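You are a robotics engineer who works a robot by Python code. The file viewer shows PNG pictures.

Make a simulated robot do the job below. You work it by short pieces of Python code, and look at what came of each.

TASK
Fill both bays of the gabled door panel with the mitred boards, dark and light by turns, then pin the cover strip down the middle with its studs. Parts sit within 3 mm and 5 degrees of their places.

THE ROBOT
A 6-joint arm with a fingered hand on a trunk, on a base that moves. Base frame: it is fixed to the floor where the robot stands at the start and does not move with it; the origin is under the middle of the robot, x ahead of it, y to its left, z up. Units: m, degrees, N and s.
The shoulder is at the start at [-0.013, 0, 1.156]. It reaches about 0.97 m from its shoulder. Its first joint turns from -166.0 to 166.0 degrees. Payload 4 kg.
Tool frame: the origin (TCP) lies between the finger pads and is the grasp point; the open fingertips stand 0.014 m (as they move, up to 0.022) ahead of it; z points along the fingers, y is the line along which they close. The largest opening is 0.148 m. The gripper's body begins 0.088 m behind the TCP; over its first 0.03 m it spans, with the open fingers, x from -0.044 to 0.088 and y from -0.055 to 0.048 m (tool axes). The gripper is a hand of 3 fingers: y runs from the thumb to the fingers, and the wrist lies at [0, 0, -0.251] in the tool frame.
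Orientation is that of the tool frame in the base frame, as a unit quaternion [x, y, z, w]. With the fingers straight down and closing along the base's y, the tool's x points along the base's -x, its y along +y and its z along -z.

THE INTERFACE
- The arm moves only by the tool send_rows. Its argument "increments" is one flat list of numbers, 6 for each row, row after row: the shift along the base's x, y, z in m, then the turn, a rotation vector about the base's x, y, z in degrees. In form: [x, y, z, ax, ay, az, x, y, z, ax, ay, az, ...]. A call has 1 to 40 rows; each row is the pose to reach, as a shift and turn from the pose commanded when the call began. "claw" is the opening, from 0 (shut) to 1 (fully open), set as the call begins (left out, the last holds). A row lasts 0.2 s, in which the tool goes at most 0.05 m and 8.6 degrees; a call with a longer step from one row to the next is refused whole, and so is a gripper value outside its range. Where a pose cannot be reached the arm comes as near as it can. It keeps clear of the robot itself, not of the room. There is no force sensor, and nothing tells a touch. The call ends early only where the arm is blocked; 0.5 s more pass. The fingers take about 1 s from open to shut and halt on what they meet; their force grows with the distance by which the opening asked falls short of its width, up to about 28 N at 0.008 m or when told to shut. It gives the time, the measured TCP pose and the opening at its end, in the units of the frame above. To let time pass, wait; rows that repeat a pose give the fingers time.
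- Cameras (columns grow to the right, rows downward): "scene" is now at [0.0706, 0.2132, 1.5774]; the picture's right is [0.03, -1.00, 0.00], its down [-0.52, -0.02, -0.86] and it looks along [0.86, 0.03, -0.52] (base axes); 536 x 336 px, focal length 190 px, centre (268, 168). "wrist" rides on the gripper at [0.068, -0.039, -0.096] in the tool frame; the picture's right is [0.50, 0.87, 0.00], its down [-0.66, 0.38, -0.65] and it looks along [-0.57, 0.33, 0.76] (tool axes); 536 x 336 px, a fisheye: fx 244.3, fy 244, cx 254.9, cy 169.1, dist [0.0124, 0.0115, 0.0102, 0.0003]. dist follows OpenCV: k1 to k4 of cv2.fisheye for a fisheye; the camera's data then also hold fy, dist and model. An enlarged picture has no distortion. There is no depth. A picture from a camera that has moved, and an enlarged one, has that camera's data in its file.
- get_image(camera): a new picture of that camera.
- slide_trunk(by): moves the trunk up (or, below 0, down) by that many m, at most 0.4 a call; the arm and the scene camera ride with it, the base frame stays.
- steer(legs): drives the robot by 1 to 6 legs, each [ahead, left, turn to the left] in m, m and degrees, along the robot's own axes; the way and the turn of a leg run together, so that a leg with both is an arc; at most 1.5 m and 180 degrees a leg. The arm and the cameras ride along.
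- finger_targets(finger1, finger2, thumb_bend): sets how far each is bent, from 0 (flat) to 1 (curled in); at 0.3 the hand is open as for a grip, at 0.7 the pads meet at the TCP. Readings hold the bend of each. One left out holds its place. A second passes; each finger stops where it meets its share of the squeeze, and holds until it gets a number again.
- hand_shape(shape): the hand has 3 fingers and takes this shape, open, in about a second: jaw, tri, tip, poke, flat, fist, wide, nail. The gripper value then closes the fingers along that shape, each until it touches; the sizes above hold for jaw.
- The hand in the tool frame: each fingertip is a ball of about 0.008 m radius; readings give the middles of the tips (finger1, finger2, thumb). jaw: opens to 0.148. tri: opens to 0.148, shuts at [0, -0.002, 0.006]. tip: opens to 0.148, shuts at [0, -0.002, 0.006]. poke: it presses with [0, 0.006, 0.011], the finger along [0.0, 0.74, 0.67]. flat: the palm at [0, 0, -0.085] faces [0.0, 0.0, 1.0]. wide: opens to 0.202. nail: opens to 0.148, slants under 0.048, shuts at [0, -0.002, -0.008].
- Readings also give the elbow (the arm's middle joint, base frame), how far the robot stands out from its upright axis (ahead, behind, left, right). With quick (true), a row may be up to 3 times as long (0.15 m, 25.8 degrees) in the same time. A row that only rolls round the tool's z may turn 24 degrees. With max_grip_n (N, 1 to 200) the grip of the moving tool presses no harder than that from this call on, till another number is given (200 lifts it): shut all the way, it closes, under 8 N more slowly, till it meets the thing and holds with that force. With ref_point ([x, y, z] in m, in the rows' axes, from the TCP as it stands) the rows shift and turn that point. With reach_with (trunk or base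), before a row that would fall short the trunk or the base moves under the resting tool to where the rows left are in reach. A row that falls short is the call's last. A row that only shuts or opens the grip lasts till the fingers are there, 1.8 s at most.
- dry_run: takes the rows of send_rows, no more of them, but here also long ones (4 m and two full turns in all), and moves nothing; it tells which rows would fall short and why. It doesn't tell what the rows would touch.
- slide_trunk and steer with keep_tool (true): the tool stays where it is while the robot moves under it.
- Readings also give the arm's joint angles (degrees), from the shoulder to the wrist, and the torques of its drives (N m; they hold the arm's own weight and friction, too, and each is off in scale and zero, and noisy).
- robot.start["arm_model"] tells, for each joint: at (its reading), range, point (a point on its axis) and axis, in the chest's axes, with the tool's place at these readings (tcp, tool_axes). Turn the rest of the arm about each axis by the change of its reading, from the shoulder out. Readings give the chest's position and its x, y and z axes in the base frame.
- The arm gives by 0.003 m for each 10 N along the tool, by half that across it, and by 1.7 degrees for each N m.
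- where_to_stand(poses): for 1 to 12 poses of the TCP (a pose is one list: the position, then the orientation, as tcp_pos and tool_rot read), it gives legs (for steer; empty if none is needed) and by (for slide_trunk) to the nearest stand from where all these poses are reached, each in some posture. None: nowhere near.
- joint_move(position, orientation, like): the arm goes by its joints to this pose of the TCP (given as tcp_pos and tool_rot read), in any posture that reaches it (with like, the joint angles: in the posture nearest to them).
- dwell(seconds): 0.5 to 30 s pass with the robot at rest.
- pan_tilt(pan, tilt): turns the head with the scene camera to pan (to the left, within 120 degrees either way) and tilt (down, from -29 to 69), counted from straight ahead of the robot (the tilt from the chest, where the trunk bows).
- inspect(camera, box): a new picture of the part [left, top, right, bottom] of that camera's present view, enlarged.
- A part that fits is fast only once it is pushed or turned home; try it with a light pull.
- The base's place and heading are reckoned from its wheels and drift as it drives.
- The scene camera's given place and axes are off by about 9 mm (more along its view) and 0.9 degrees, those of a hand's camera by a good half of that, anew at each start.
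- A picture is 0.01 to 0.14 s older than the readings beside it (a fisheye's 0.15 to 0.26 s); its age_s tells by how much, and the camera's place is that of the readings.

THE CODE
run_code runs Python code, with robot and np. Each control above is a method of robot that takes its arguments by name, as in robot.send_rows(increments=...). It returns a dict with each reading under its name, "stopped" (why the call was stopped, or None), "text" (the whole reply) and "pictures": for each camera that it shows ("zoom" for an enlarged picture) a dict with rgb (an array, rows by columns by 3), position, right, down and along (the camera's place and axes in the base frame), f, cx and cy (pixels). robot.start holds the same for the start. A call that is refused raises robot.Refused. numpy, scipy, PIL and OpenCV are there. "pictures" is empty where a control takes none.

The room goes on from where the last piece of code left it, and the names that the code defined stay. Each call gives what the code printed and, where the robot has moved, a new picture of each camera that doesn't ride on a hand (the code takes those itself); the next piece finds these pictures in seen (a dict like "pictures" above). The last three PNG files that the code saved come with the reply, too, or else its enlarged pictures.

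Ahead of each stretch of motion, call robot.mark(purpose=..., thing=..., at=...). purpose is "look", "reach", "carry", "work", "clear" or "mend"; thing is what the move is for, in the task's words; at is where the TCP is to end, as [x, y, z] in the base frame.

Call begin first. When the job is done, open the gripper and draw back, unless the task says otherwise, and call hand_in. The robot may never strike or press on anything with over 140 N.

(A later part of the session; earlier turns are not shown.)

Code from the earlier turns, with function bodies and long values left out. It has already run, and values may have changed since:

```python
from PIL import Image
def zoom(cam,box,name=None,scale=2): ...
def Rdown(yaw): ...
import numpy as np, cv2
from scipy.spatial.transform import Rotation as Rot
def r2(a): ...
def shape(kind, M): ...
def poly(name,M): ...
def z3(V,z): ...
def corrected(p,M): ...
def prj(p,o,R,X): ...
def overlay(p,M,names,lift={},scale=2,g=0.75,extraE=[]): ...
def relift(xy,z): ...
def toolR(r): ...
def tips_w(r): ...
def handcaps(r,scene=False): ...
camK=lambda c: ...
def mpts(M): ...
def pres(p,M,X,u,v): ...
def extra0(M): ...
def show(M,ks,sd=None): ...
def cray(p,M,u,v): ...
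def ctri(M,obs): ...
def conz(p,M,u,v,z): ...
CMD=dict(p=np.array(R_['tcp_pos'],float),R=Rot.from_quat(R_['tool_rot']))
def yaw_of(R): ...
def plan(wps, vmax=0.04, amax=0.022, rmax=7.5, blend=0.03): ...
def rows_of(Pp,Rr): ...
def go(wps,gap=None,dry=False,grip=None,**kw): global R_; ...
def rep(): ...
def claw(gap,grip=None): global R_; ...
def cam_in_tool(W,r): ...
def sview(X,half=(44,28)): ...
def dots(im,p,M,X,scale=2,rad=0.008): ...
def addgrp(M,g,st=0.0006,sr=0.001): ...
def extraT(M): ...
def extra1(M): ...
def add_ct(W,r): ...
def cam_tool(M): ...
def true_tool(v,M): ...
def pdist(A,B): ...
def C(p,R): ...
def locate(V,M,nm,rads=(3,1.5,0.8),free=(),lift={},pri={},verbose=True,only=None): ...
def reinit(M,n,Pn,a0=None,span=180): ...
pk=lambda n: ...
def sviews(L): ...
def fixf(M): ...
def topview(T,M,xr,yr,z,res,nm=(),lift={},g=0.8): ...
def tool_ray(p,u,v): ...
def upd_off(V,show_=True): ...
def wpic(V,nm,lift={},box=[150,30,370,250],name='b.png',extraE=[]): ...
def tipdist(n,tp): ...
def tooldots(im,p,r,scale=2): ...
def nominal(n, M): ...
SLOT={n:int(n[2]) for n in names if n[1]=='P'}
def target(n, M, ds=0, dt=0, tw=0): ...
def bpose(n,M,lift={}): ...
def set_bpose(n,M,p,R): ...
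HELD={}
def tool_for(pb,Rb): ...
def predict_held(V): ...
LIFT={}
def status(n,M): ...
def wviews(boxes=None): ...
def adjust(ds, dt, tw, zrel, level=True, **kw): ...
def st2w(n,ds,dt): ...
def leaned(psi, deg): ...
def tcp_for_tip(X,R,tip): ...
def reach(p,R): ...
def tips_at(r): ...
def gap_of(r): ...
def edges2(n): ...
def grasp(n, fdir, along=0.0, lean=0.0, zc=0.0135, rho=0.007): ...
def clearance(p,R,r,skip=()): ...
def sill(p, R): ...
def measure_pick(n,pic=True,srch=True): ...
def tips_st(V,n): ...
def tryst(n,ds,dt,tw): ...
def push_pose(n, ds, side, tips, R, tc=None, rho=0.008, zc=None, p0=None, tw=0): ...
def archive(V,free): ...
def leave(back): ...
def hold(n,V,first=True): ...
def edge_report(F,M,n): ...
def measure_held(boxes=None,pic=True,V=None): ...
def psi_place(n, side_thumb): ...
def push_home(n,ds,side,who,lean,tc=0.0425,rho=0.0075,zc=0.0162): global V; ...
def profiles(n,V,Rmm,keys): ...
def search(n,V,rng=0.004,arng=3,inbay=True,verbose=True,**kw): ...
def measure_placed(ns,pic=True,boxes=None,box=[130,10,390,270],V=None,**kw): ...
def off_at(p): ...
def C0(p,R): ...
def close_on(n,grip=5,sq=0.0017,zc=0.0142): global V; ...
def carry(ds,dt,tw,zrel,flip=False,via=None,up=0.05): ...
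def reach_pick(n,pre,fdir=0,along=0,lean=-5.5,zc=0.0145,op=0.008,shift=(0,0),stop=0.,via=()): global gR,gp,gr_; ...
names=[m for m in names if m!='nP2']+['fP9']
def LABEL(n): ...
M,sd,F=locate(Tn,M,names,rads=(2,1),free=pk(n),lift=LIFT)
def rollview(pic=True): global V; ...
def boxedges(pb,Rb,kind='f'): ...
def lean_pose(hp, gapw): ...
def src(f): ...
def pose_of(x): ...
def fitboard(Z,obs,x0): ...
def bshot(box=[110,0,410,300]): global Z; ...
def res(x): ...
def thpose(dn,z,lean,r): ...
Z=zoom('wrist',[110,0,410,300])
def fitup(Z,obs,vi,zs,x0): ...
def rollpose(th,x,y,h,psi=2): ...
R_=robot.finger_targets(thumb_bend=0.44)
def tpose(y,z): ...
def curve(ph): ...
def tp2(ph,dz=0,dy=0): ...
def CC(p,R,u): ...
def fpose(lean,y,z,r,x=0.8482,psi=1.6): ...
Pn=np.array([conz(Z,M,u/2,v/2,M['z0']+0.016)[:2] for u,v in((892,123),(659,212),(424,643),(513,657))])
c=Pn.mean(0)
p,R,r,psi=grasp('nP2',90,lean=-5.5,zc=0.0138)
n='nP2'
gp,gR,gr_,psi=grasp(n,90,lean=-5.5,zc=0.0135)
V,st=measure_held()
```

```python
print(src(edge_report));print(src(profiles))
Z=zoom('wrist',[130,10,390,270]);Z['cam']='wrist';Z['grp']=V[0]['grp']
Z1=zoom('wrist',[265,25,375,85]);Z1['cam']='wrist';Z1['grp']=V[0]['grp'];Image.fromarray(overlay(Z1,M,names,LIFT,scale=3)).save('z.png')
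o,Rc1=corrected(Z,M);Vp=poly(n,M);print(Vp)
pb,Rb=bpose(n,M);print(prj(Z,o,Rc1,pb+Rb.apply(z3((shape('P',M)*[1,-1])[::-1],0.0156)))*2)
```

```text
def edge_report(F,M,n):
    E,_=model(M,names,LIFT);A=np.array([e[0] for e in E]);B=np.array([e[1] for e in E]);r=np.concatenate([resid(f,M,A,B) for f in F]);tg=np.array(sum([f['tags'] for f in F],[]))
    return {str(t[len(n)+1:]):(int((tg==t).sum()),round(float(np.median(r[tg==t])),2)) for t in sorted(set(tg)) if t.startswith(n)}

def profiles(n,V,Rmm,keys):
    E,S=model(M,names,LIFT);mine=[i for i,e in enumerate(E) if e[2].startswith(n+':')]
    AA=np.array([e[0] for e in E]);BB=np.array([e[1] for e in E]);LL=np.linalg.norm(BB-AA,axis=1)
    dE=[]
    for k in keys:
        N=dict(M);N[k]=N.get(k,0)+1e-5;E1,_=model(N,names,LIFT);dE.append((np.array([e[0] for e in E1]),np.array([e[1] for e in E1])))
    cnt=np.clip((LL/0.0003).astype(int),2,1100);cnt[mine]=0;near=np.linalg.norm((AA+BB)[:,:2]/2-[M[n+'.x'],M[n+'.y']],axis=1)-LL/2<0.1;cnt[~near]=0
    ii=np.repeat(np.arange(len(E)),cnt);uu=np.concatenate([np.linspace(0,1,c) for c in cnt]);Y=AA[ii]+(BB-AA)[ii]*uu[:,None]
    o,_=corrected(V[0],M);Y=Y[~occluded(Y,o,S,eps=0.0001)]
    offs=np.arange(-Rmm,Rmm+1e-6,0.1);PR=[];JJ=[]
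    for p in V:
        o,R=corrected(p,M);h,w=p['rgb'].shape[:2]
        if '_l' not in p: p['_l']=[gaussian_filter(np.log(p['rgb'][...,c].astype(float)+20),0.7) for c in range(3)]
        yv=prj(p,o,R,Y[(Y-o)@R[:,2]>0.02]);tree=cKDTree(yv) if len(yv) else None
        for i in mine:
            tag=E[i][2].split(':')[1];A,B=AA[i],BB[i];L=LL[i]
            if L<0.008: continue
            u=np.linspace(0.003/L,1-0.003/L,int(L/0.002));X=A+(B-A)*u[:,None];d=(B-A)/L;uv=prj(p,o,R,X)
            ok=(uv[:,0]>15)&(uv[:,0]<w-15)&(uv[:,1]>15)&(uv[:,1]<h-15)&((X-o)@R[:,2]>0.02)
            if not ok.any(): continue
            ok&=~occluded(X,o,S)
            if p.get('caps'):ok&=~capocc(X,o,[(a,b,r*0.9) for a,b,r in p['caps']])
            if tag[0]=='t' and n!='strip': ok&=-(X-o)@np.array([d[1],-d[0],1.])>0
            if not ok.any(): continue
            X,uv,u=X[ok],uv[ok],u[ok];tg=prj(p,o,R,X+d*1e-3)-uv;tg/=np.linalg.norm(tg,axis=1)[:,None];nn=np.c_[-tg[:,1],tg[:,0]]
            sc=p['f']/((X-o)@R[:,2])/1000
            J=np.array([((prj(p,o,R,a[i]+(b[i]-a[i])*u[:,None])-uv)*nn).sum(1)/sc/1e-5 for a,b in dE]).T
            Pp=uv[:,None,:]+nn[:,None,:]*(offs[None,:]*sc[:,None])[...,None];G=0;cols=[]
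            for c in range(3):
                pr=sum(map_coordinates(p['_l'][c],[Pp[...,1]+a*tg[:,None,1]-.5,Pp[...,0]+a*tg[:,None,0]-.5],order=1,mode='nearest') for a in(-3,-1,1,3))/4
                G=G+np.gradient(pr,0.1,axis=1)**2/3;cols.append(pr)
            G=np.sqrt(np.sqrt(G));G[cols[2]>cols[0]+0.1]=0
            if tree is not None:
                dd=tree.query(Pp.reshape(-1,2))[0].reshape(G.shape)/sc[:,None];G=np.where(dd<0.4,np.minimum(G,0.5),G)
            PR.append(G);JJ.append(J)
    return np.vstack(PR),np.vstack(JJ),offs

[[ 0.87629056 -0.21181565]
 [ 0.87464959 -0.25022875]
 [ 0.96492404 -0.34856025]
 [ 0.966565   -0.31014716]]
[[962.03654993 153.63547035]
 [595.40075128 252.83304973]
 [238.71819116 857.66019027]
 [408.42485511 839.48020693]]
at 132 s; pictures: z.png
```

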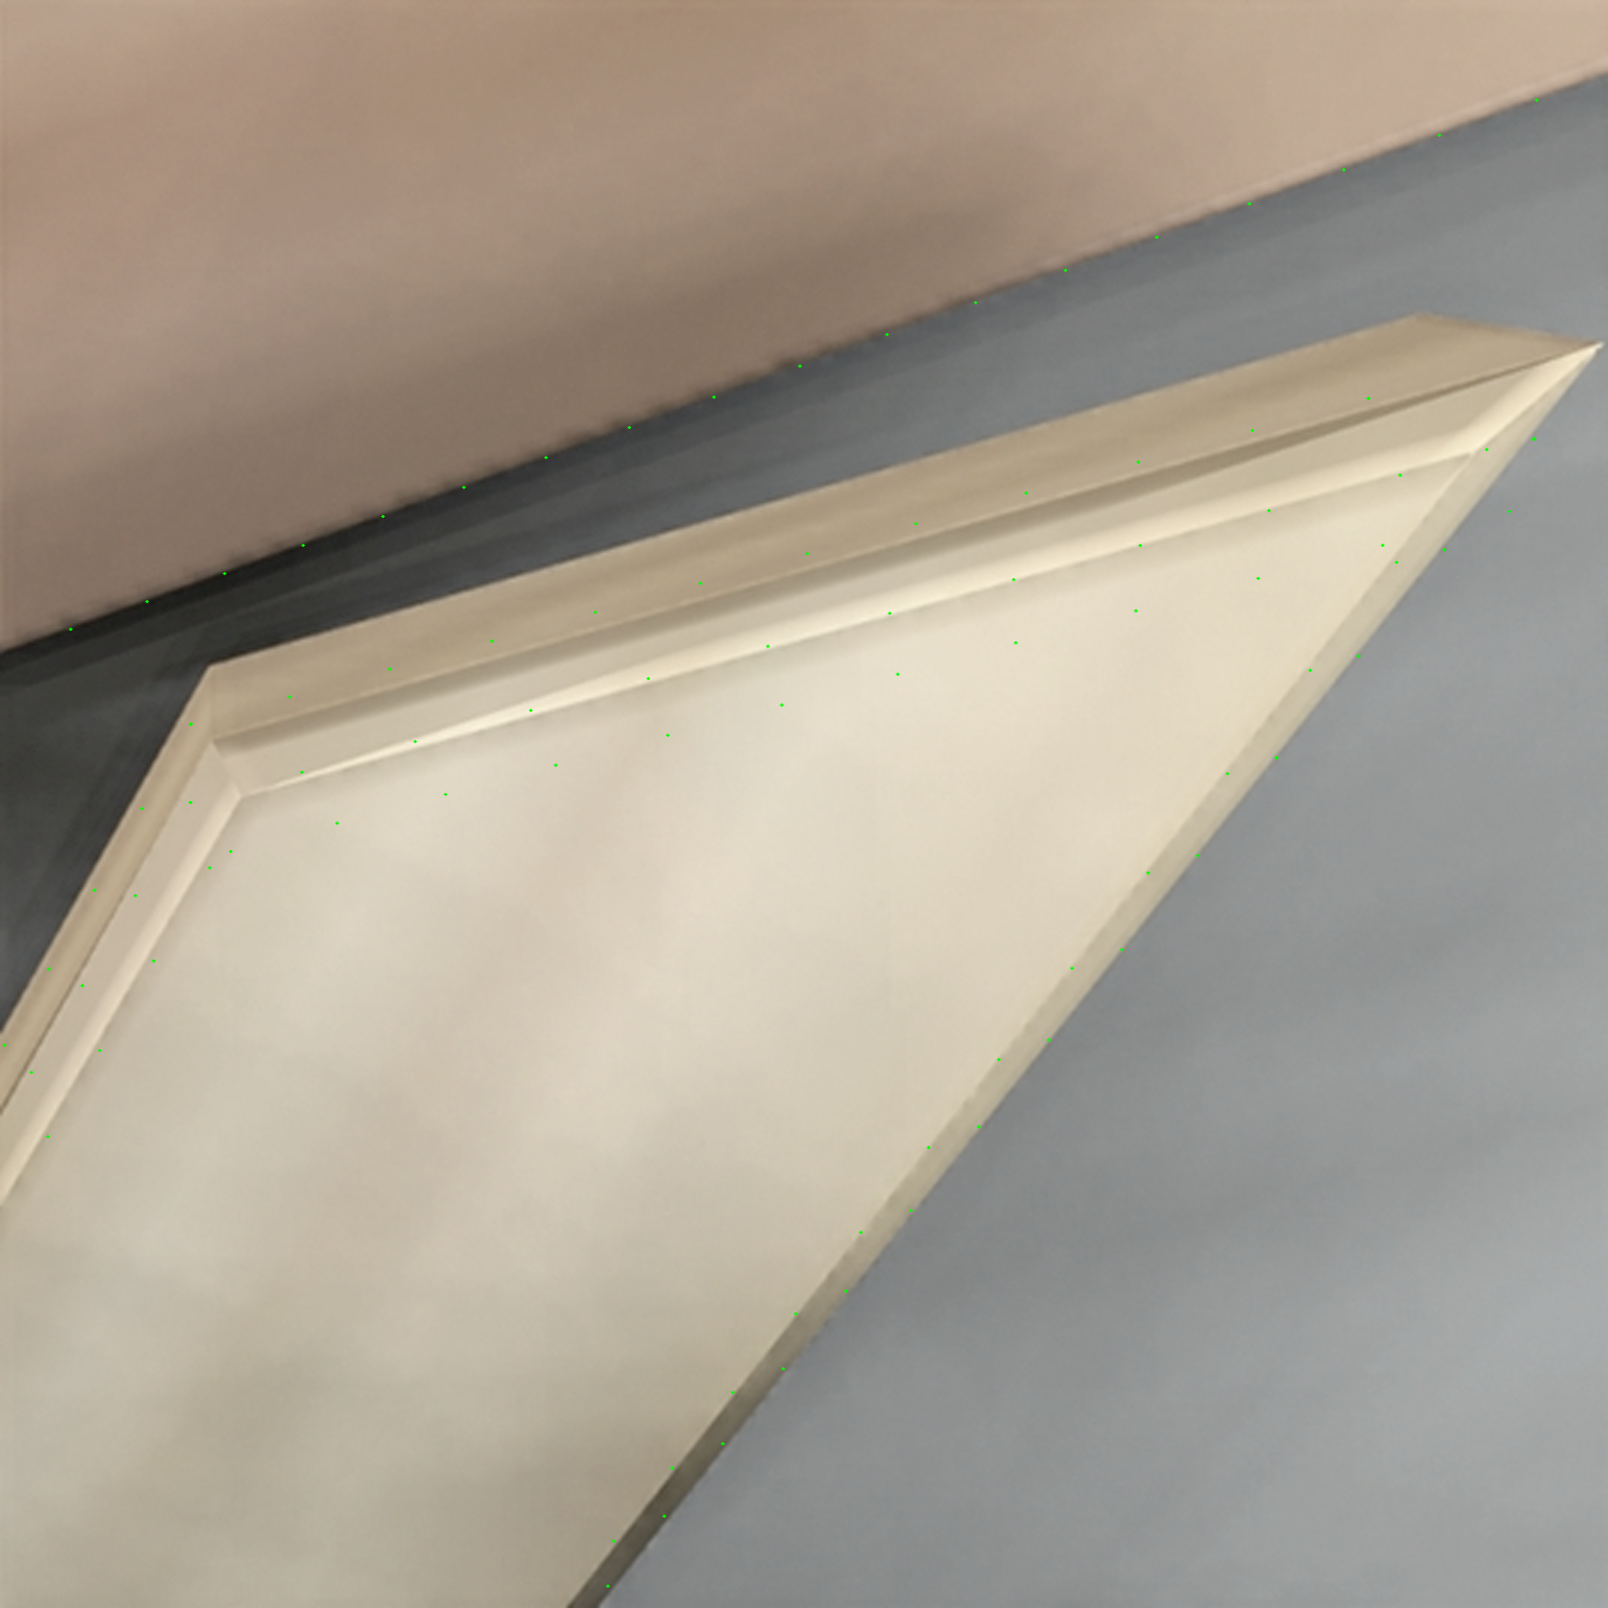

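```python
def fit6(n,V,sig=(0.002,0.002,0.025,0.002,0.03,0.03),Rmm=7,w=0.004,seed=0,verbose=True):
    ks=pk(n)+[n+'.z',n+'.gx',n+'.gy'];sig=np.array(sig);rng=np.random.default_rng(seed);x0=np.array([M.get(k,0) for k in ks])
    for it,(Rm,sc0) in enumerate(((Rmm,1.),(1.5,0.12))):
        PR,J,offs=profiles(n,V,Rm,ks);ar=np.arange(len(PR));xc=np.array([M.get(k,0) for k in ks])-x0
        from scipy.ndimage import gaussian_filter1d
        def score(D,P_):
            u=np.clip((D@J.T-offs[0])/0.1,0,len(offs)-1.001);i=u.astype(int);f=u-i
            return (P_[ar[None],i]*(1-f)+P_[ar[None],i+1]*f).mean(1)-w*(((D+xc)/sig)**2).sum(1)
        H=J.T@J/len(J)+np.diag(1/sig**2)*0.05;L=np.linalg.cholesky(np.linalg.inv(H))
        D=rng.normal(size=(5000,6))@L.T*0.9*sc0*np.array([1.])
        D[0]=0
        for sm,st,keep in((4,0.3,300),(2.5,0.18,120),(1.5,0.1,60),(0.8,0.05,30),(0.5,0.025,10),(0.5,0.012,3)):
            P_=gaussian_filter1d(PR,sm,axis=1);s=score(D,P_);D=D[np.argsort(-s)[:keep]]
            for rep_ in range(12):
                E_=(D[:,None]+rng.normal(size=(len(D),12,6))@L.T*st*0.6);E_[:,0]=D;s=score(E_.reshape(-1,6),P_).reshape(len(D),12);D=E_[np.arange(len(D)),s.argmax(1)]
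        s=score(D,P_);d=D[s.argmax()];s0=score(np.zeros((1,6)),P_)[0]
        for k,v in zip(ks,d):M[k]=M.get(k,0)+v
        if verbose:print('fit6',n,'pts',len(PR),'score',round(s0,3),'->',round(s.max(),3),(d*[1e3,1e3,57.3,1e3,57.3,57.3]).round(2))
Msave=dict(M)
import time;t0=time.time();fit6(n,V);print(time.time()-t0);status(n,M)
Image.fromarray(overlay(Z1,M,names,LIFT,scale=2)).save('z.png');Image.fromarray(overlay(Z,M,names,LIFT)).save('b.png')
```

```text
fit6 nP2 pts 360 score 0.492 -> 0.795 [-1.75  1.65  0.62  4.51  2.9   3.18]
fit6 nP2 pts 391 score 0.793 -> 0.801 [ 0.37 -0.34 -0.02 -3.73 -4.54 -4.37]
3.4043495655059814
nP2 ds -9.66 dt 0.75 twist 2.86 | gap stile 2.52 outer 1.03 | above floor 21.98 slope s 1.18 t 2.21 | to nP5 (in,out) [ 3.09 10.13]
at 132 s; pictures: z.png, b.png
```

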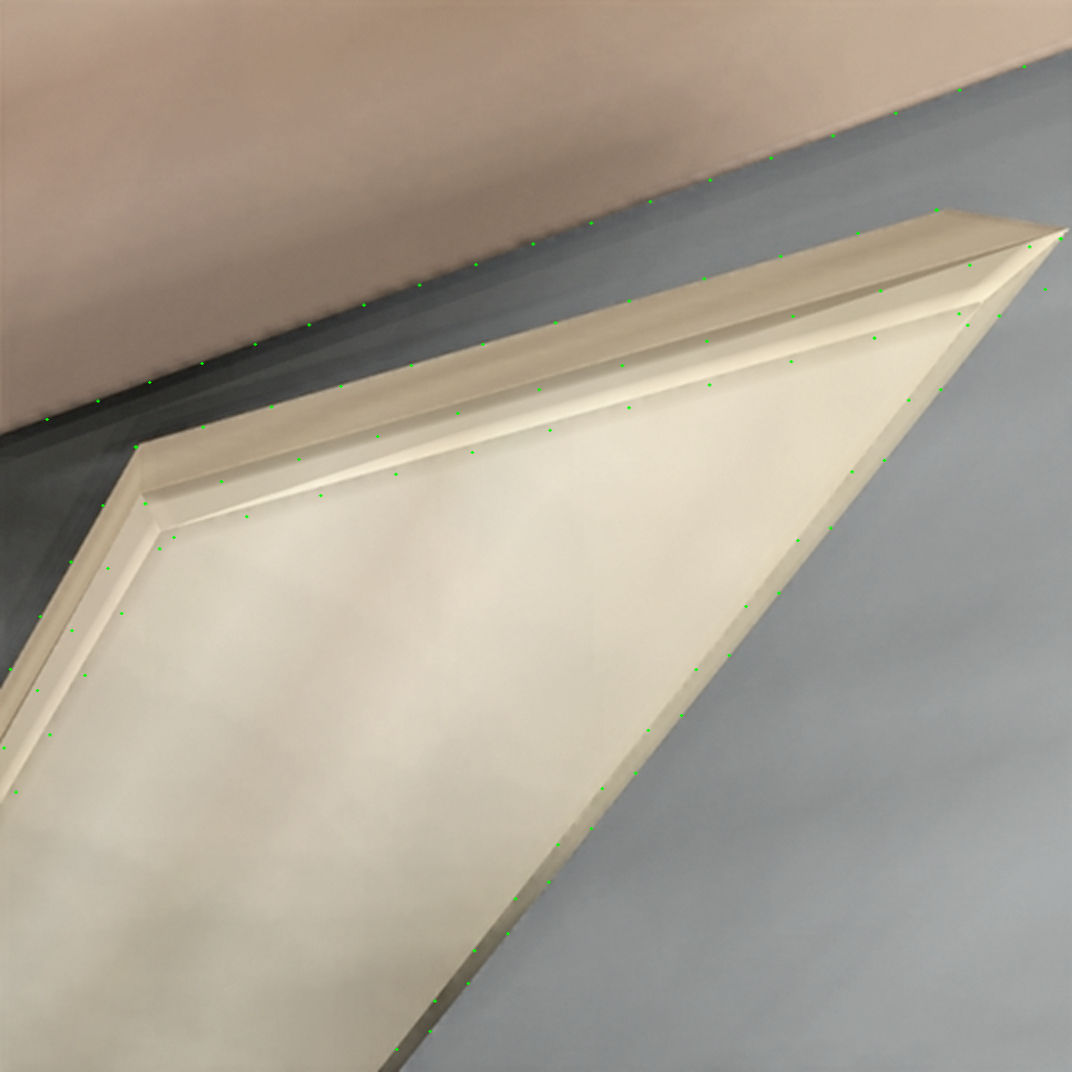

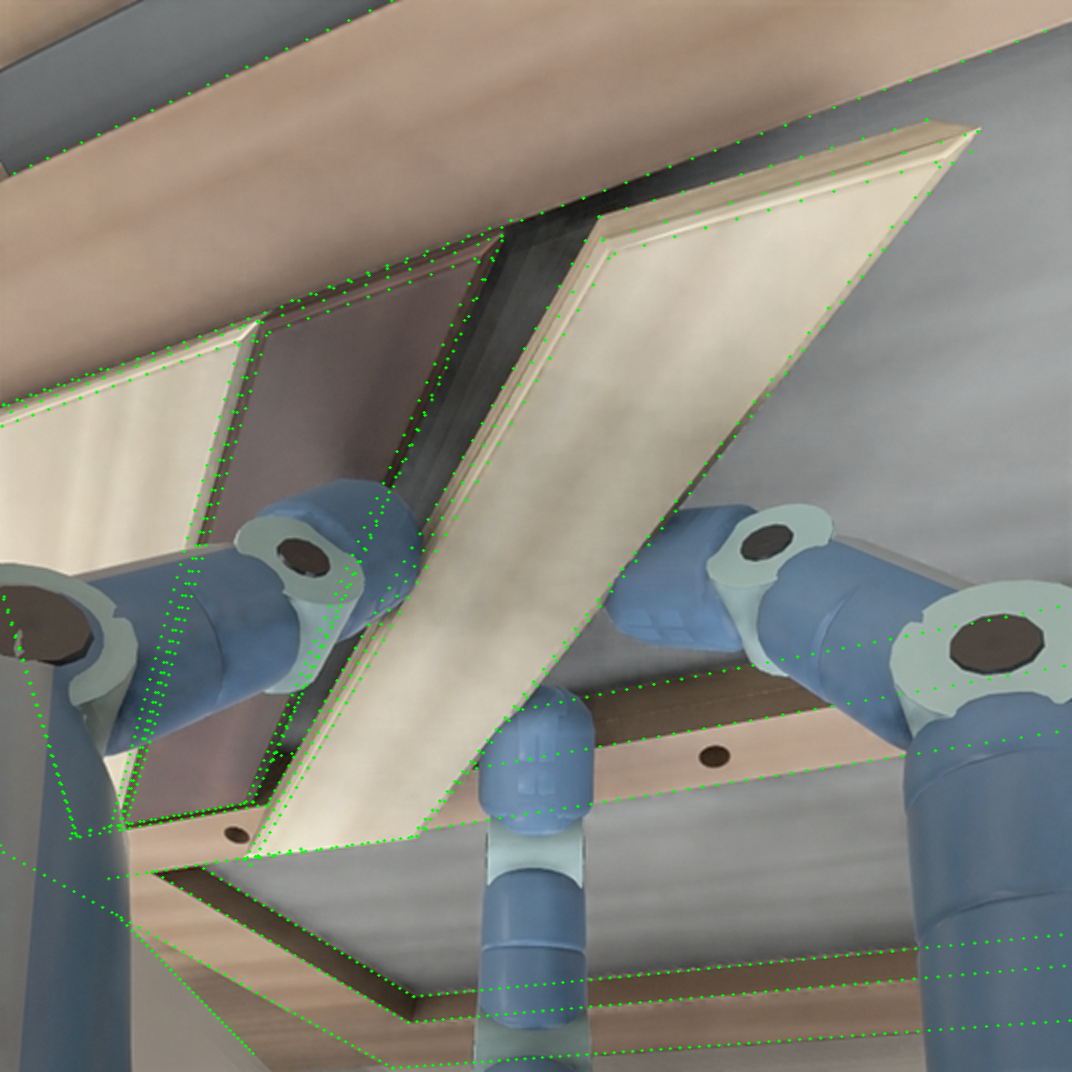

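```python
def mh(pic=True,boxes=None):
    global V
    n=HELD['n'];V=wviews(boxes);add_ct(V[0],R_);addgrp(M,V[0]['grp'],0.0008,0.0012);predict_held(V)
    M.update(locate(V,M,names,rads=(3,1.5,0.7),lift=LIFT,only=lambda t:not t.startswith(n),verbose=False)[0]);predict_held(V)
    fit6(n,V,sig=(0.002,0.002,0.025,0.001,0.025,0.025),w=0.008)
    upd_off(V);hold(n,V,False);st=status(n,M);tips_st(V,n)
    if pic: wpic(V,names,LIFT,box=[130,10,390,270])
    return st
hold(n,V,False)
adjust(-0.009,0,3,0.0137,level=False)
st=mh()
```

```text
in hand [-1.3 -6.6 18.7] [  1.8    2.85 -44.83]
move [ 0.78 -0.66 -8.28] [-0.01 -0.   -0.14]
t 133.2 tcp [0.9256, -0.2723, 0.8611] err [0.7 2.  0.8] [0.   0.12 0.13] gap 0.0348 tips [[0.0169, 0.0135, 0.004], [-0.0173, 0.0134, 0.0039], [0.0, -0.0259, 0.0064]]
fit6 nP2 pts 360 score 0.803 -> 0.816 [-0.11  0.22  0.02  0.44  0.89  0.93]
fit6 nP2 pts 363 score 0.835 -> 0.835 [0. 0. 0. 0. 0. 0.]
true [ 0.9242 -0.273   0.8613] off [-0.7  1.2  1. ] [-0.07  0.22  0.03]
in hand [-1.1 -6.5 18.2] [  2.66   3.8  -44.77]
nP2 ds -8.99 dt 1.06 twist 2.81 | gap stile 2.81 outer 0.69 | above floor 13.66 slope s 0.34 t 1.32 | to nP5 (in,out) [2.46 9.4 ]
tips s [157.3 182.7 196.2] t [44.8 21.9 62.7] over floor [25.8 26.  27.4]
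at 133 s; pictures: scene, b.png
```

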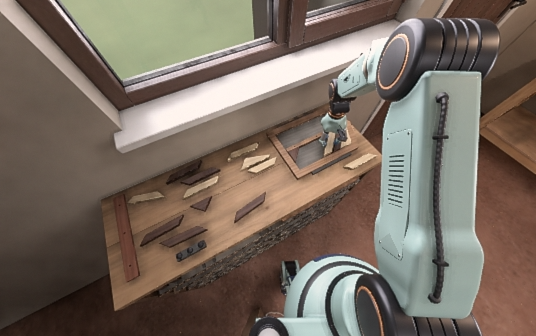

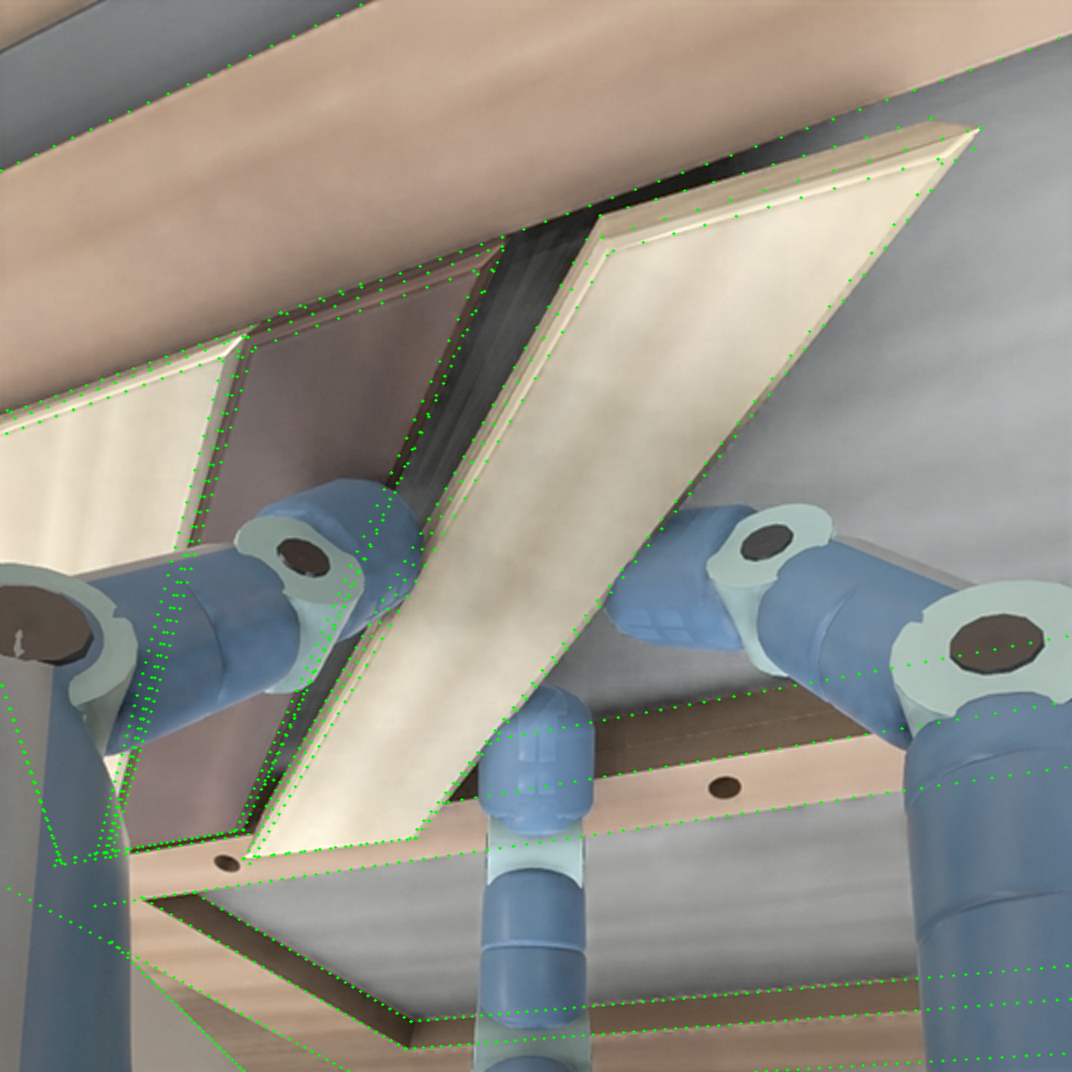

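```python
robot.mark(purpose="carry",thing=LABEL(n),at=list(map(float,CMD['p'])))
claw(gap_of(0.034))
V=measure_placed([n]);tips_st(V,n)
```

```text
t 134.2 tcp [0.9258, -0.2722, 0.8612] err [0.9 2.1 0.9] [0.   0.12 0.13] gap 0.0514 tips [[0.0308, 0.0173, 0.0061], [-0.0288, 0.0171, 0.0061], [-0.0005, -0.0339, 0.0059]]
search nP2 score 0.73 bg 0.16 [2.2 0.3 1.2]
nP2 ds -9.26 dt -1.30 twist 1.99 | gap stile 0.02 outer 2.62 | above floor -0.00 slope s 0.00 t -0.00 | to nP5 (in,out) [ 5.46 10.48]
true [ 0.9247 -0.2729  0.8616] off [-0.3  1.3  1.3] [-0.07  0.23  0.04]
tips s [144.5 188.8 201.8] t [51.  11.2 67.9] over floor [23.5 23.7 29. ]
at 134 s; pictures: scene, b.png
```

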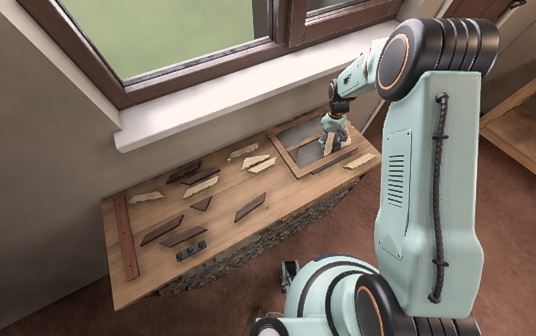

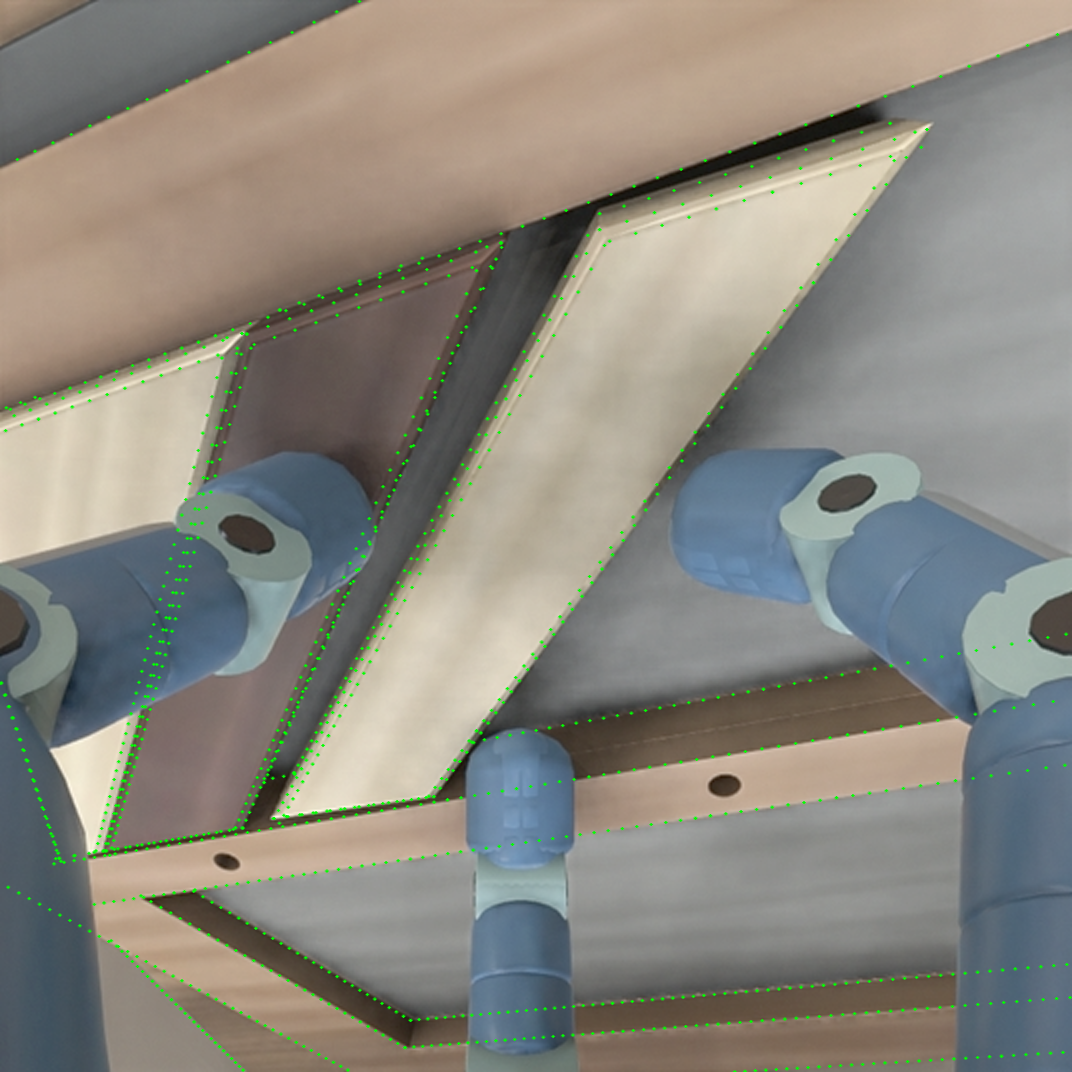

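```python
push_home(n,0.0008,-1,'fingers',14)
```

```text
nP2 ds -9.26 dt -1.30 twist 1.99 | gap stile 0.02 outer 2.62 | above floor -0.00 slope s 0.00 t -0.00 | to nP5 (in,out) [ 5.46 10.48]
end tips over floor [16.2 16.2 28.8] sill [0.136, 0.131] [0.137, 0.132]
t 136.4 tcp [0.9153, -0.2761, 0.8559] err [0.1 1.3 0.7] [ 0.04 -0.13  0.17] gap 0.0515 tips [[0.0299, 0.0174, 0.0063], [-0.0299, 0.0177, 0.0064], [-0.0005, -0.0339, 0.0059]]
search nP2 score 0.74 bg 0.15 [ 0.3 -0.6  0. ]
nP2 ds 1.10 dt -0.09 twist -0.07 | gap stile 0.14 outer 0.33 | above floor -0.00 slope s 0.00 t -0.00 | to nP5 (in,out) [0.16 0.39]
true [ 0.915  -0.2758  0.8556] off [-0.2  1.6  0.4] [ 0.02 -0.16 -0.05]
tips s [149.1 191.2 205.7] t [62.6 20.2 76.4] over floor [15.  15.1 27.6]
tips to side [ 8.2  8.3 14.4]
at 136 s; pictures: scene, b.png
```

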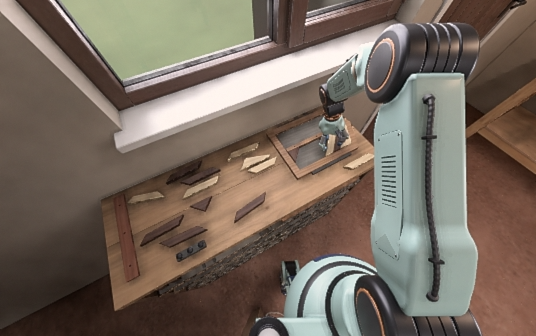

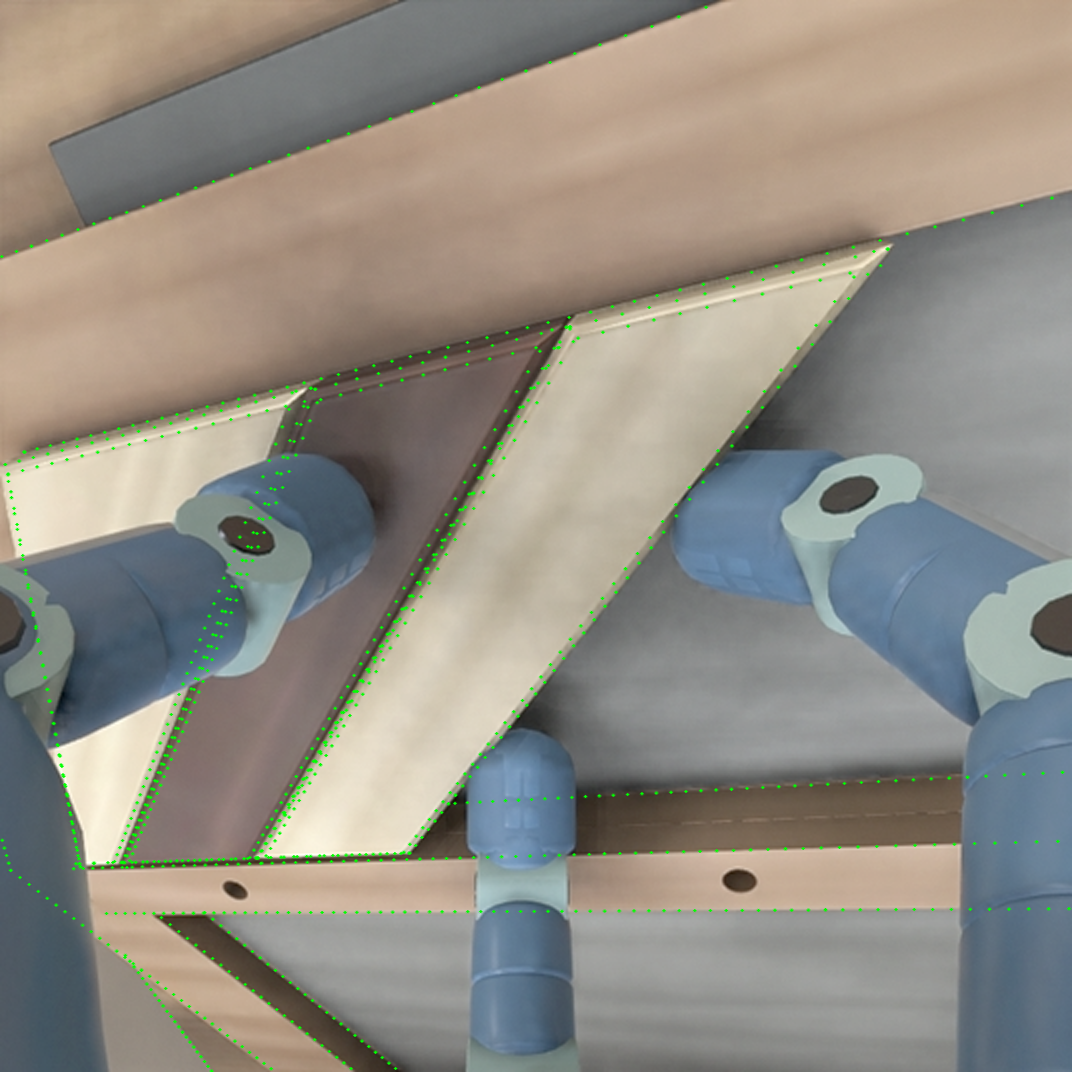

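```python
Z=zoom('wrist',[130,10,390,270]);Z['cam']='wrist';Z['grp']=V[0]['grp']
for u,v in((235,890),(739,881)):
    X=conz(Z,M,u/2,v/2,M['z0']+M['sh']);print(X.round(4),(((X[:2]-[M['px'],M['py']])@r2(M['pa']))*1e3).round(1))
n='nZ0';print(poly(n,M).round(4),{k:round(M[k],4) for k in('za','zb','c0','w','p')})
def grasp2(n,fdir,along,lean,zc,pitch):
    p,R,r,psi=grasp(n,fdir,along=along,lean=lean,zc=zc);c=p+R.apply(tips_at(r)).mean(0)
    R2=R*Rot.from_euler('y',pitch,degrees=True);return c-R2.apply(tips_at(r)).mean(0),R2,r,psi
for al in(0.006,0.010,0.014):
  for pit in(0,-2,-3.5,2,3.5):
    p,R,r,psi=grasp2(n,-15,al,5.5,0.0135,pit);wr=p+R.apply([0,0,-0.251])
    print(al,pit,p.round(4),round(psi,1),round(np.linalg.norm(wr-[0.452,0.029,1.156]),4),clearance(p,R,r+0.008)[1],sill(p,R),reach(*C0(p,R))[:70])
```

```text
[ 0.9774 -0.3646  0.8475] [2.71e+02 2.00e-01]
[ 0.9751 -0.2493  0.8475] [155.7  -0. ]
[[1.0695 0.5231]
 [1.0532 0.5506]
 [1.0476 0.5473]
 [1.0143 0.418 ]
 [1.0475 0.4376]] {'za': np.float64(0.0624), 'zb': np.float64(0.1009), 'c0': np.float64(0.0608), 'w': np.float64(0.0944), 'p': np.float64(0.0384)}
0.006 0 [1.0498 0.4759 0.8403] -104.4 0.7345 [15.9 15.9 10.7] [0.072, 0.074] would fall short: row 2 (row 2: the arm is stretched; short by 0.009 m
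0.006 -2 [1.0498 0.4761 0.8403] -104.4 0.7416 [14.8 16.9 10.7] [0.077, 0.079] would fall short: row 2 (row 2: the arm is stretched; short by 0.018 m
0.006 -3.5 [1.0499 0.4762 0.8403] -104.4 0.7471 [14.  17.7 10.7] [0.081, 0.084] would fall short: row 2 (row 2: the arm is stretched; short by 0.024 m
0.006 2 [1.0497 0.4757 0.8403] -104.4 0.7275 [16.9 14.8 10.7] [0.067, 0.069] every row is in reach
0.006 3.5 [1.0497 0.4755 0.8403] -104.4 0.7222 [17.7 14.  10.7] [0.064, 0.066] every row is in reach
0.01 0 [1.0488 0.472  0.8403] -104.4 0.7313 [15.9 15.9 10.7] [0.069, 0.071] would fall short: row 2 (row 2: the arm is stretched; short by 0.005 m
0.01 -2 [1.0489 0.4722 0.8403] -104.4 0.7385 [14.8 16.9 10.7] [0.074, 0.077] would fall short: row 2 (row 2: the arm is stretched; short by 0.013 m
0.01 -3.5 [1.0489 0.4724 0.8403] -104.4 0.7439 [14.  17.7 10.7] [0.078, 0.081] would fall short: row 2 (row 2: the arm is stretched; short by 0.02 m 
0.01 2 [1.0488 0.4718 0.8403] -104.4 0.7243 [16.9 14.8 10.7] [0.065, 0.067] every row is in reach
0.01 3.5 [1.0487 0.4717 0.8403] -104.4 0.7191 [17.7 14.  10.7] [0.063, 0.064] every row is in reach
0.014 0 [1.0478 0.4681 0.8403] -104.4 0.7282 [15.9 15.9 10.7] [0.067, 0.069] every row is in reach
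0.014 -2 [1.0479 0.4683 0.8403] -104.4 0.7353 [14.8 16.9 10.7] [0.071, 0.074] would fall short: row 2 (row 2: the arm is stretched; short by 0.01 m 
0.014 -3.5 [1.0479 0.4685 0.8403] -104.4 0.7407 [14.  17.7 10.7] [0.075, 0.078] would fall short: row 2 (row 2: the arm is stretched; short by 0.016 m
0.014 2 [1.0478 0.4679 0.8403] -104.4 0.7212 [16.9 14.8 10.7] [0.063, 0.065] every row is in reach
0.014 3.5 [1.0477 0.4678 0.8403] -104.4 0.716 [17.7 14.  10.7] [0.061, 0.063] every row is in reach
at 136 s; pictures: scene, 884_zoom.png
```

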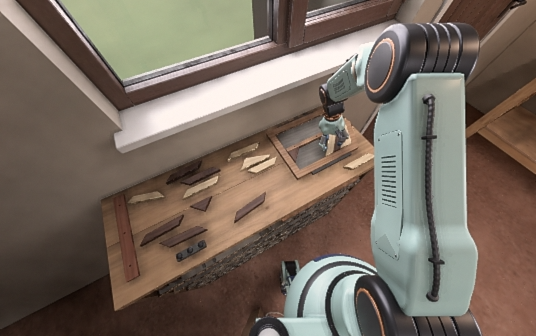

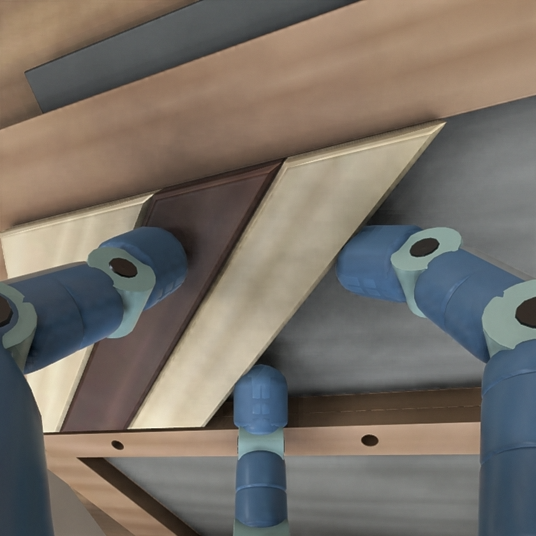

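```python
HOLES=[0.0404,0.1557,0.2710]
def reach2(n,pre,fdir,along=0,lean=-5.5,zc=0.0135,pitch=0,op=0.008,via=(),shift=(0,0),stop=0.,app=(0,0,0.05)):
    global gp,gR,gr_,GA
    GA=(n,fdir,along,lean,zc,pitch);gp,gR,gr_,psi=grasp2(*GA);g2=gp+np.r_[shift,0];print(gp.round(4),round(gr_,4),round(psi,1),clearance(g2,gR,gr_+op),'sill',sill(g2,gR))
    robot.mark(purpose="reach",thing=LABEL(n),at=list(map(float,gp)))
    go(list(pre)+list(via)+[C0(g2+app,gR),C0(g2+[0,0,stop],gR)],gap=gap_of(gr_+op),vmax=0.042,amax=0.014,blend=0.022)
def grip2(grip=6.5,sq=0.006):
    global gp,gR,gr_
    gp,gR,gr_,psi=grasp2(*GA);close_on(GA[0],grip=grip,sq=sq,zc=GA[4])
reach2('nZ0',leave(-st2w('nP2',1,1)/2**.5),-15,along=0.014,lean=4,zc=0.0132,pitch=2,via=[(np.array([0.96,0.2,0.905]),Rdown(-85))],app=(-0.004,-0.003,0.045))
V,k,td=measure_pick('nZ0')
```

```text
[1.0479 0.4679 0.8398] 0.0275 -104.4 ([('nZ0', [10.9, 11.1, 15.0])], array([16. , 13.8, 11.2])) sill [0.058, 0.06]
t 141.3 tcp [1.044, 0.4674, 0.838] err [-1.1  1.3 -0.6] [-0.07  0.26 -0.1 ] gap 0.0538 tips [[0.0306, 0.0186, 0.0058], [-0.0309, 0.0171, 0.0059], [-0.0002, -0.0356, 0.0062]]
nZ0 pts 307 med 0.1 moved [-0.71 -0.13  0.01]
true [1.0459 0.4679 0.8395] off [0.8 1.7 0.9] [-0.13  0.14  0.1 ]
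tip heights [15.7 13.5 10.6] to side [10.4  9.2 16.3]
at 141 s; pictures: scene, b.png
```

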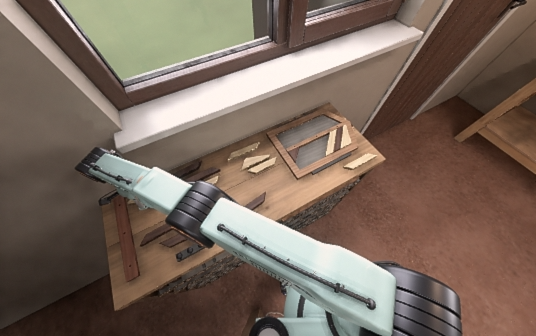

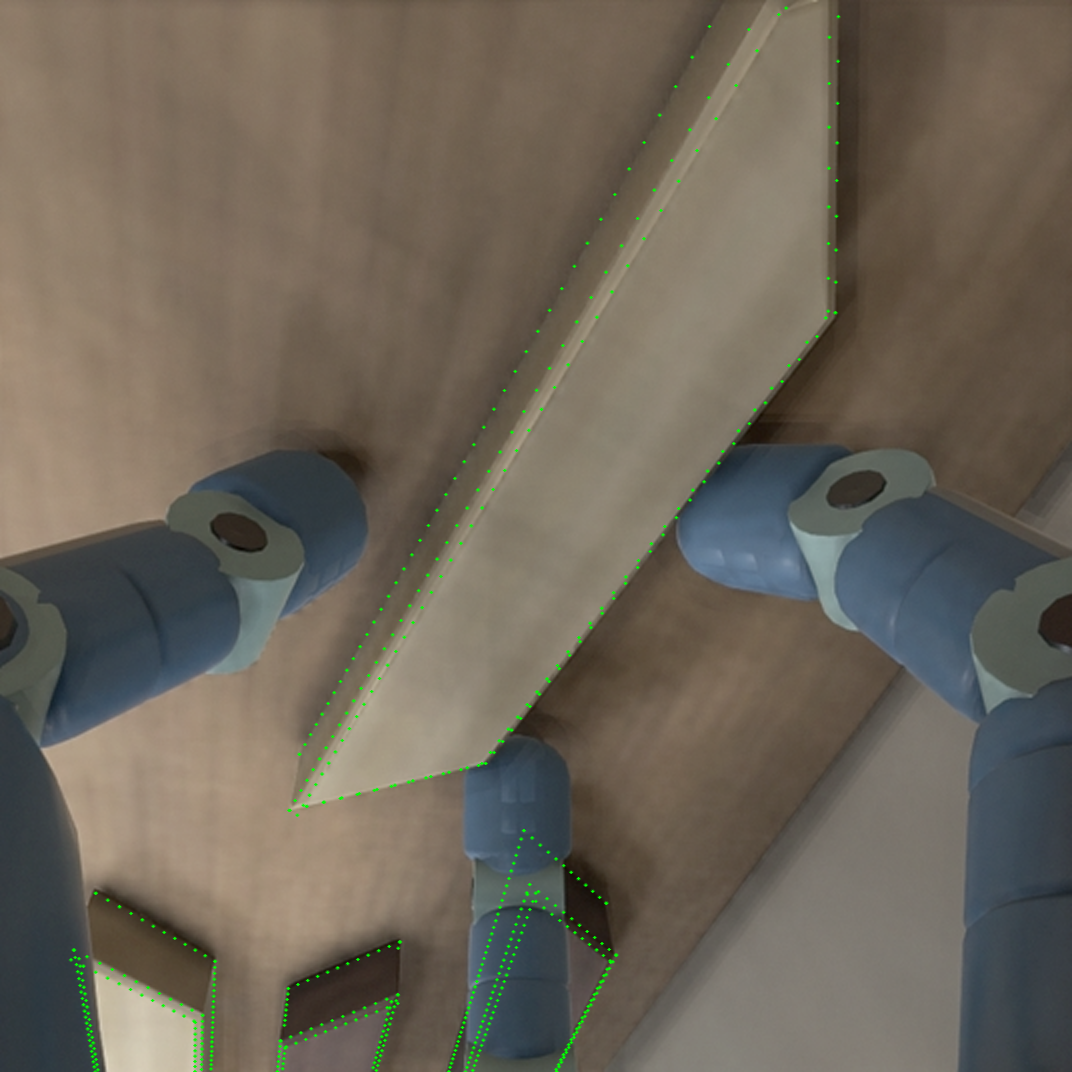

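```python
n='nZ0'
def grip2(grip=6.5,sq=0.006,move=True):
    global gp,gR,gr_,V
    n=GA[0];gp,gR,gr_,psi=grasp2(*GA);pt,Rt=true_tool(V[0],M);d=gp-pt;tp=pt+Rt.apply(R_['fingertips']);d[2]=M['z0']+GA[4]-(tp[:2,2].mean()+tp[2,2])/2
    ax=Rt.apply([1,0,0]);d-=ax*(ax@d)*(1 if n[1]!='T' else 0);print('centre by',(d*1e3).round(1));g_=gap_of(gr_-sq)
    if move and (abs(d[2])>0.0013 or np.linalg.norm(d[:2])>0.003): go([(CMD['p']+d,CMD['R'])],gap=g_,grip=grip,vmax=0.006,amax=0.012)
    else: claw(g_,grip=grip)
    V=wviews();add_ct(V[0],R_);M.update(locate(V,M,names,lift=LIFT,only=lambda t:not t.startswith(n),verbose=False)[0])
    for k in('.z','.gx','.gy'):M[n+k]=0
    fit6(n,V,sig=(0.002,0.002,0.025,0.001,0.015,0.015),w=0.008)
    pt,Rt=upd_off(V);tp=pt+Rt.apply(R_['fingertips']);td=tipdist(n,tp);print('tip heights',((tp[:,2]-M['z0'])*1e3).round(1),'to side',td,'z',round(M[n+'.z']*1e3,1))
    hold(n,V);wpic(V,names,LIFT,box=[130,10,390,270]);assert td.max()<9.5
grip2(move=False)
for a in((0.008,0,3),(0.009,0.0005,3),(0.009,0.0005,2),(0.010,0.001,3)):
    N=dict(M);N.update({n+'.z':0,n+'.gx':0,n+'.gy':0});c,an=target(n,N,*a);N.update({n+'.x':c[0],n+'.y':c[1],n+'.a':an});status(n,N)
```

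```text
centre by [ 1.2 -0.3  0.6]
t 142.4 tcp [1.0443, 0.4673, 0.8382] err [-0.8  1.2 -0.4] [-0.1   0.1   0.15] gap 0.0367 tips [[0.0177, 0.0127, 0.0042], [-0.0173, 0.0125, 0.0048], [0.0006, -0.0263, 0.0057]]
fit6 nZ0 pts 288 score 0.364 -> 0.547 [-1.12 -0.94 -0.29  2.41  1.89 -0.52]
fit6 nZ0 pts 293 score 0.565 -> 0.565 [ 0.02  0.02  0.02 -0.06  0.01  0.08]
true [1.0462 0.4671 0.8398] off [1.1 1.  1.2] [-0.11  0.09  0.11]
tip heights [16.7 14.9 12. ] to side [5.8 5.9 5.6] z 2.3
in hand [13.8 -7.7 17.1] [ -0.1   -2.71 -45.4 ]
nZ0 ds 8.00 dt 0.00 twist 3.00 | gap stile 1.51 outer 2.19 bottom 5.65 | above floor -9.87 slope s 0.00 t -0.00 | to nT0 (in,out) [9.62 5.  ]
nZ0 ds 9.00 dt 0.50 twist 3.00 | gap stile 2.01 outer 1.69 bottom 6.65 | above floor -9.87 slope s 0.00 t -0.00 | to nT0 (in,out) [10.68  6.06]
nZ0 ds 9.00 dt 0.50 twist 2.00 | gap stile 1.60 outer 1.05 bottom 7.56 | above floor -9.87 slope s 0.00 t -0.00 | to nT0 (in,out) [9.9  6.82]
nZ0 ds 10.00 dt 1.00 twist 3.00 | gap stile 2.51 outer 1.19 bottom 7.65 | above floor -9.87 slope s 0.00 t -0.00 | to nT0 (in,out) [11.74  7.12]
at 142 s; pictures: scene, b.png
```

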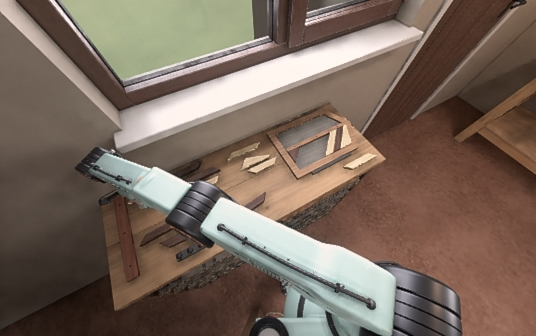

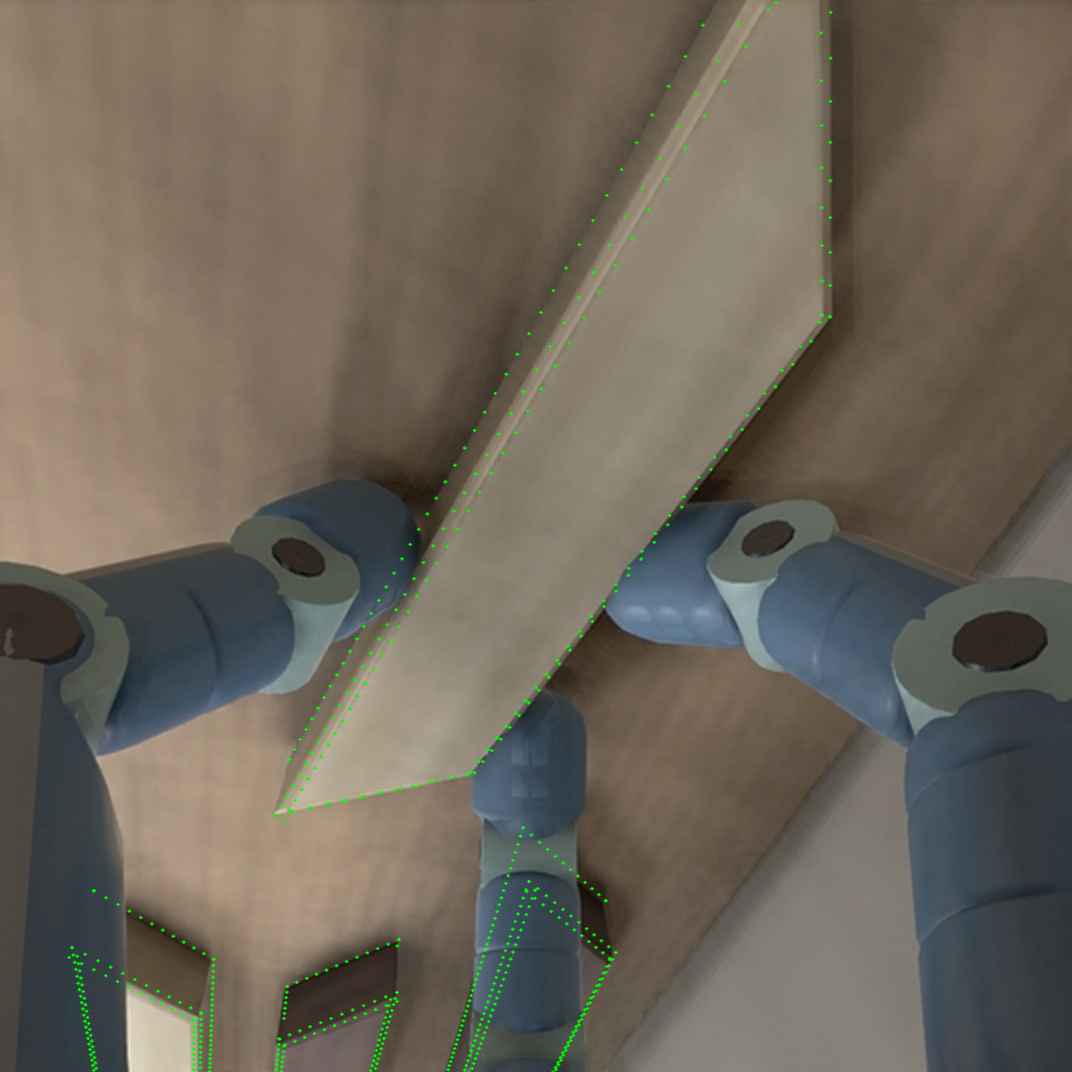

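```python
carry(0.009,0.0003,3,0.0215,via=[(np.array([0.97,0.22,0.895]),leaned(-85,4))],up=0.04)
st=mh()
```

```text
to [ 0.9387 -0.1503  0.8686] -46.6 sill [0.146, 0.146]
t 146.9 tcp [0.9376, -0.1507, 0.8692] err [-0.9  0.6  1.8] [-0.22 -0.13  0.07] gap 0.0371 tips [[0.0192, 0.0113, 0.0053], [-0.019, 0.0103, 0.0048], [0.0001, -0.0269, 0.0054]]
fit6 nZ0 pts 283 score 0.379 -> 0.766 [-1.24  0.07 -0.49  0.58  1.23 -0.24]
fit6 nZ0 pts 284 score 0.766 -> 0.766 [ 0.64 -0.6   0.1  -0.27 -0.32  0.26]
true [ 0.938  -0.15    0.8692] off [-0.5  1.3  1.9] [-0.19 -0.07 -0.01]
in hand [13.8 -8.5 16.7] [  0.82  -2.65 -45.8 ]
nZ0 ds 9.27 dt 1.56 twist 3.40 | gap stile 3.24 outer 0.89 bottom 6.56 | above floor 22.43 slope s 0.18 t -0.97 | to nT0 (in,out) [11.94  6.7 ]
tips s [33.7 62.6 73.6] t [31.8  6.8 47.1] over floor [34.6 34.  32.7]
at 147 s; pictures: scene, b.png
```

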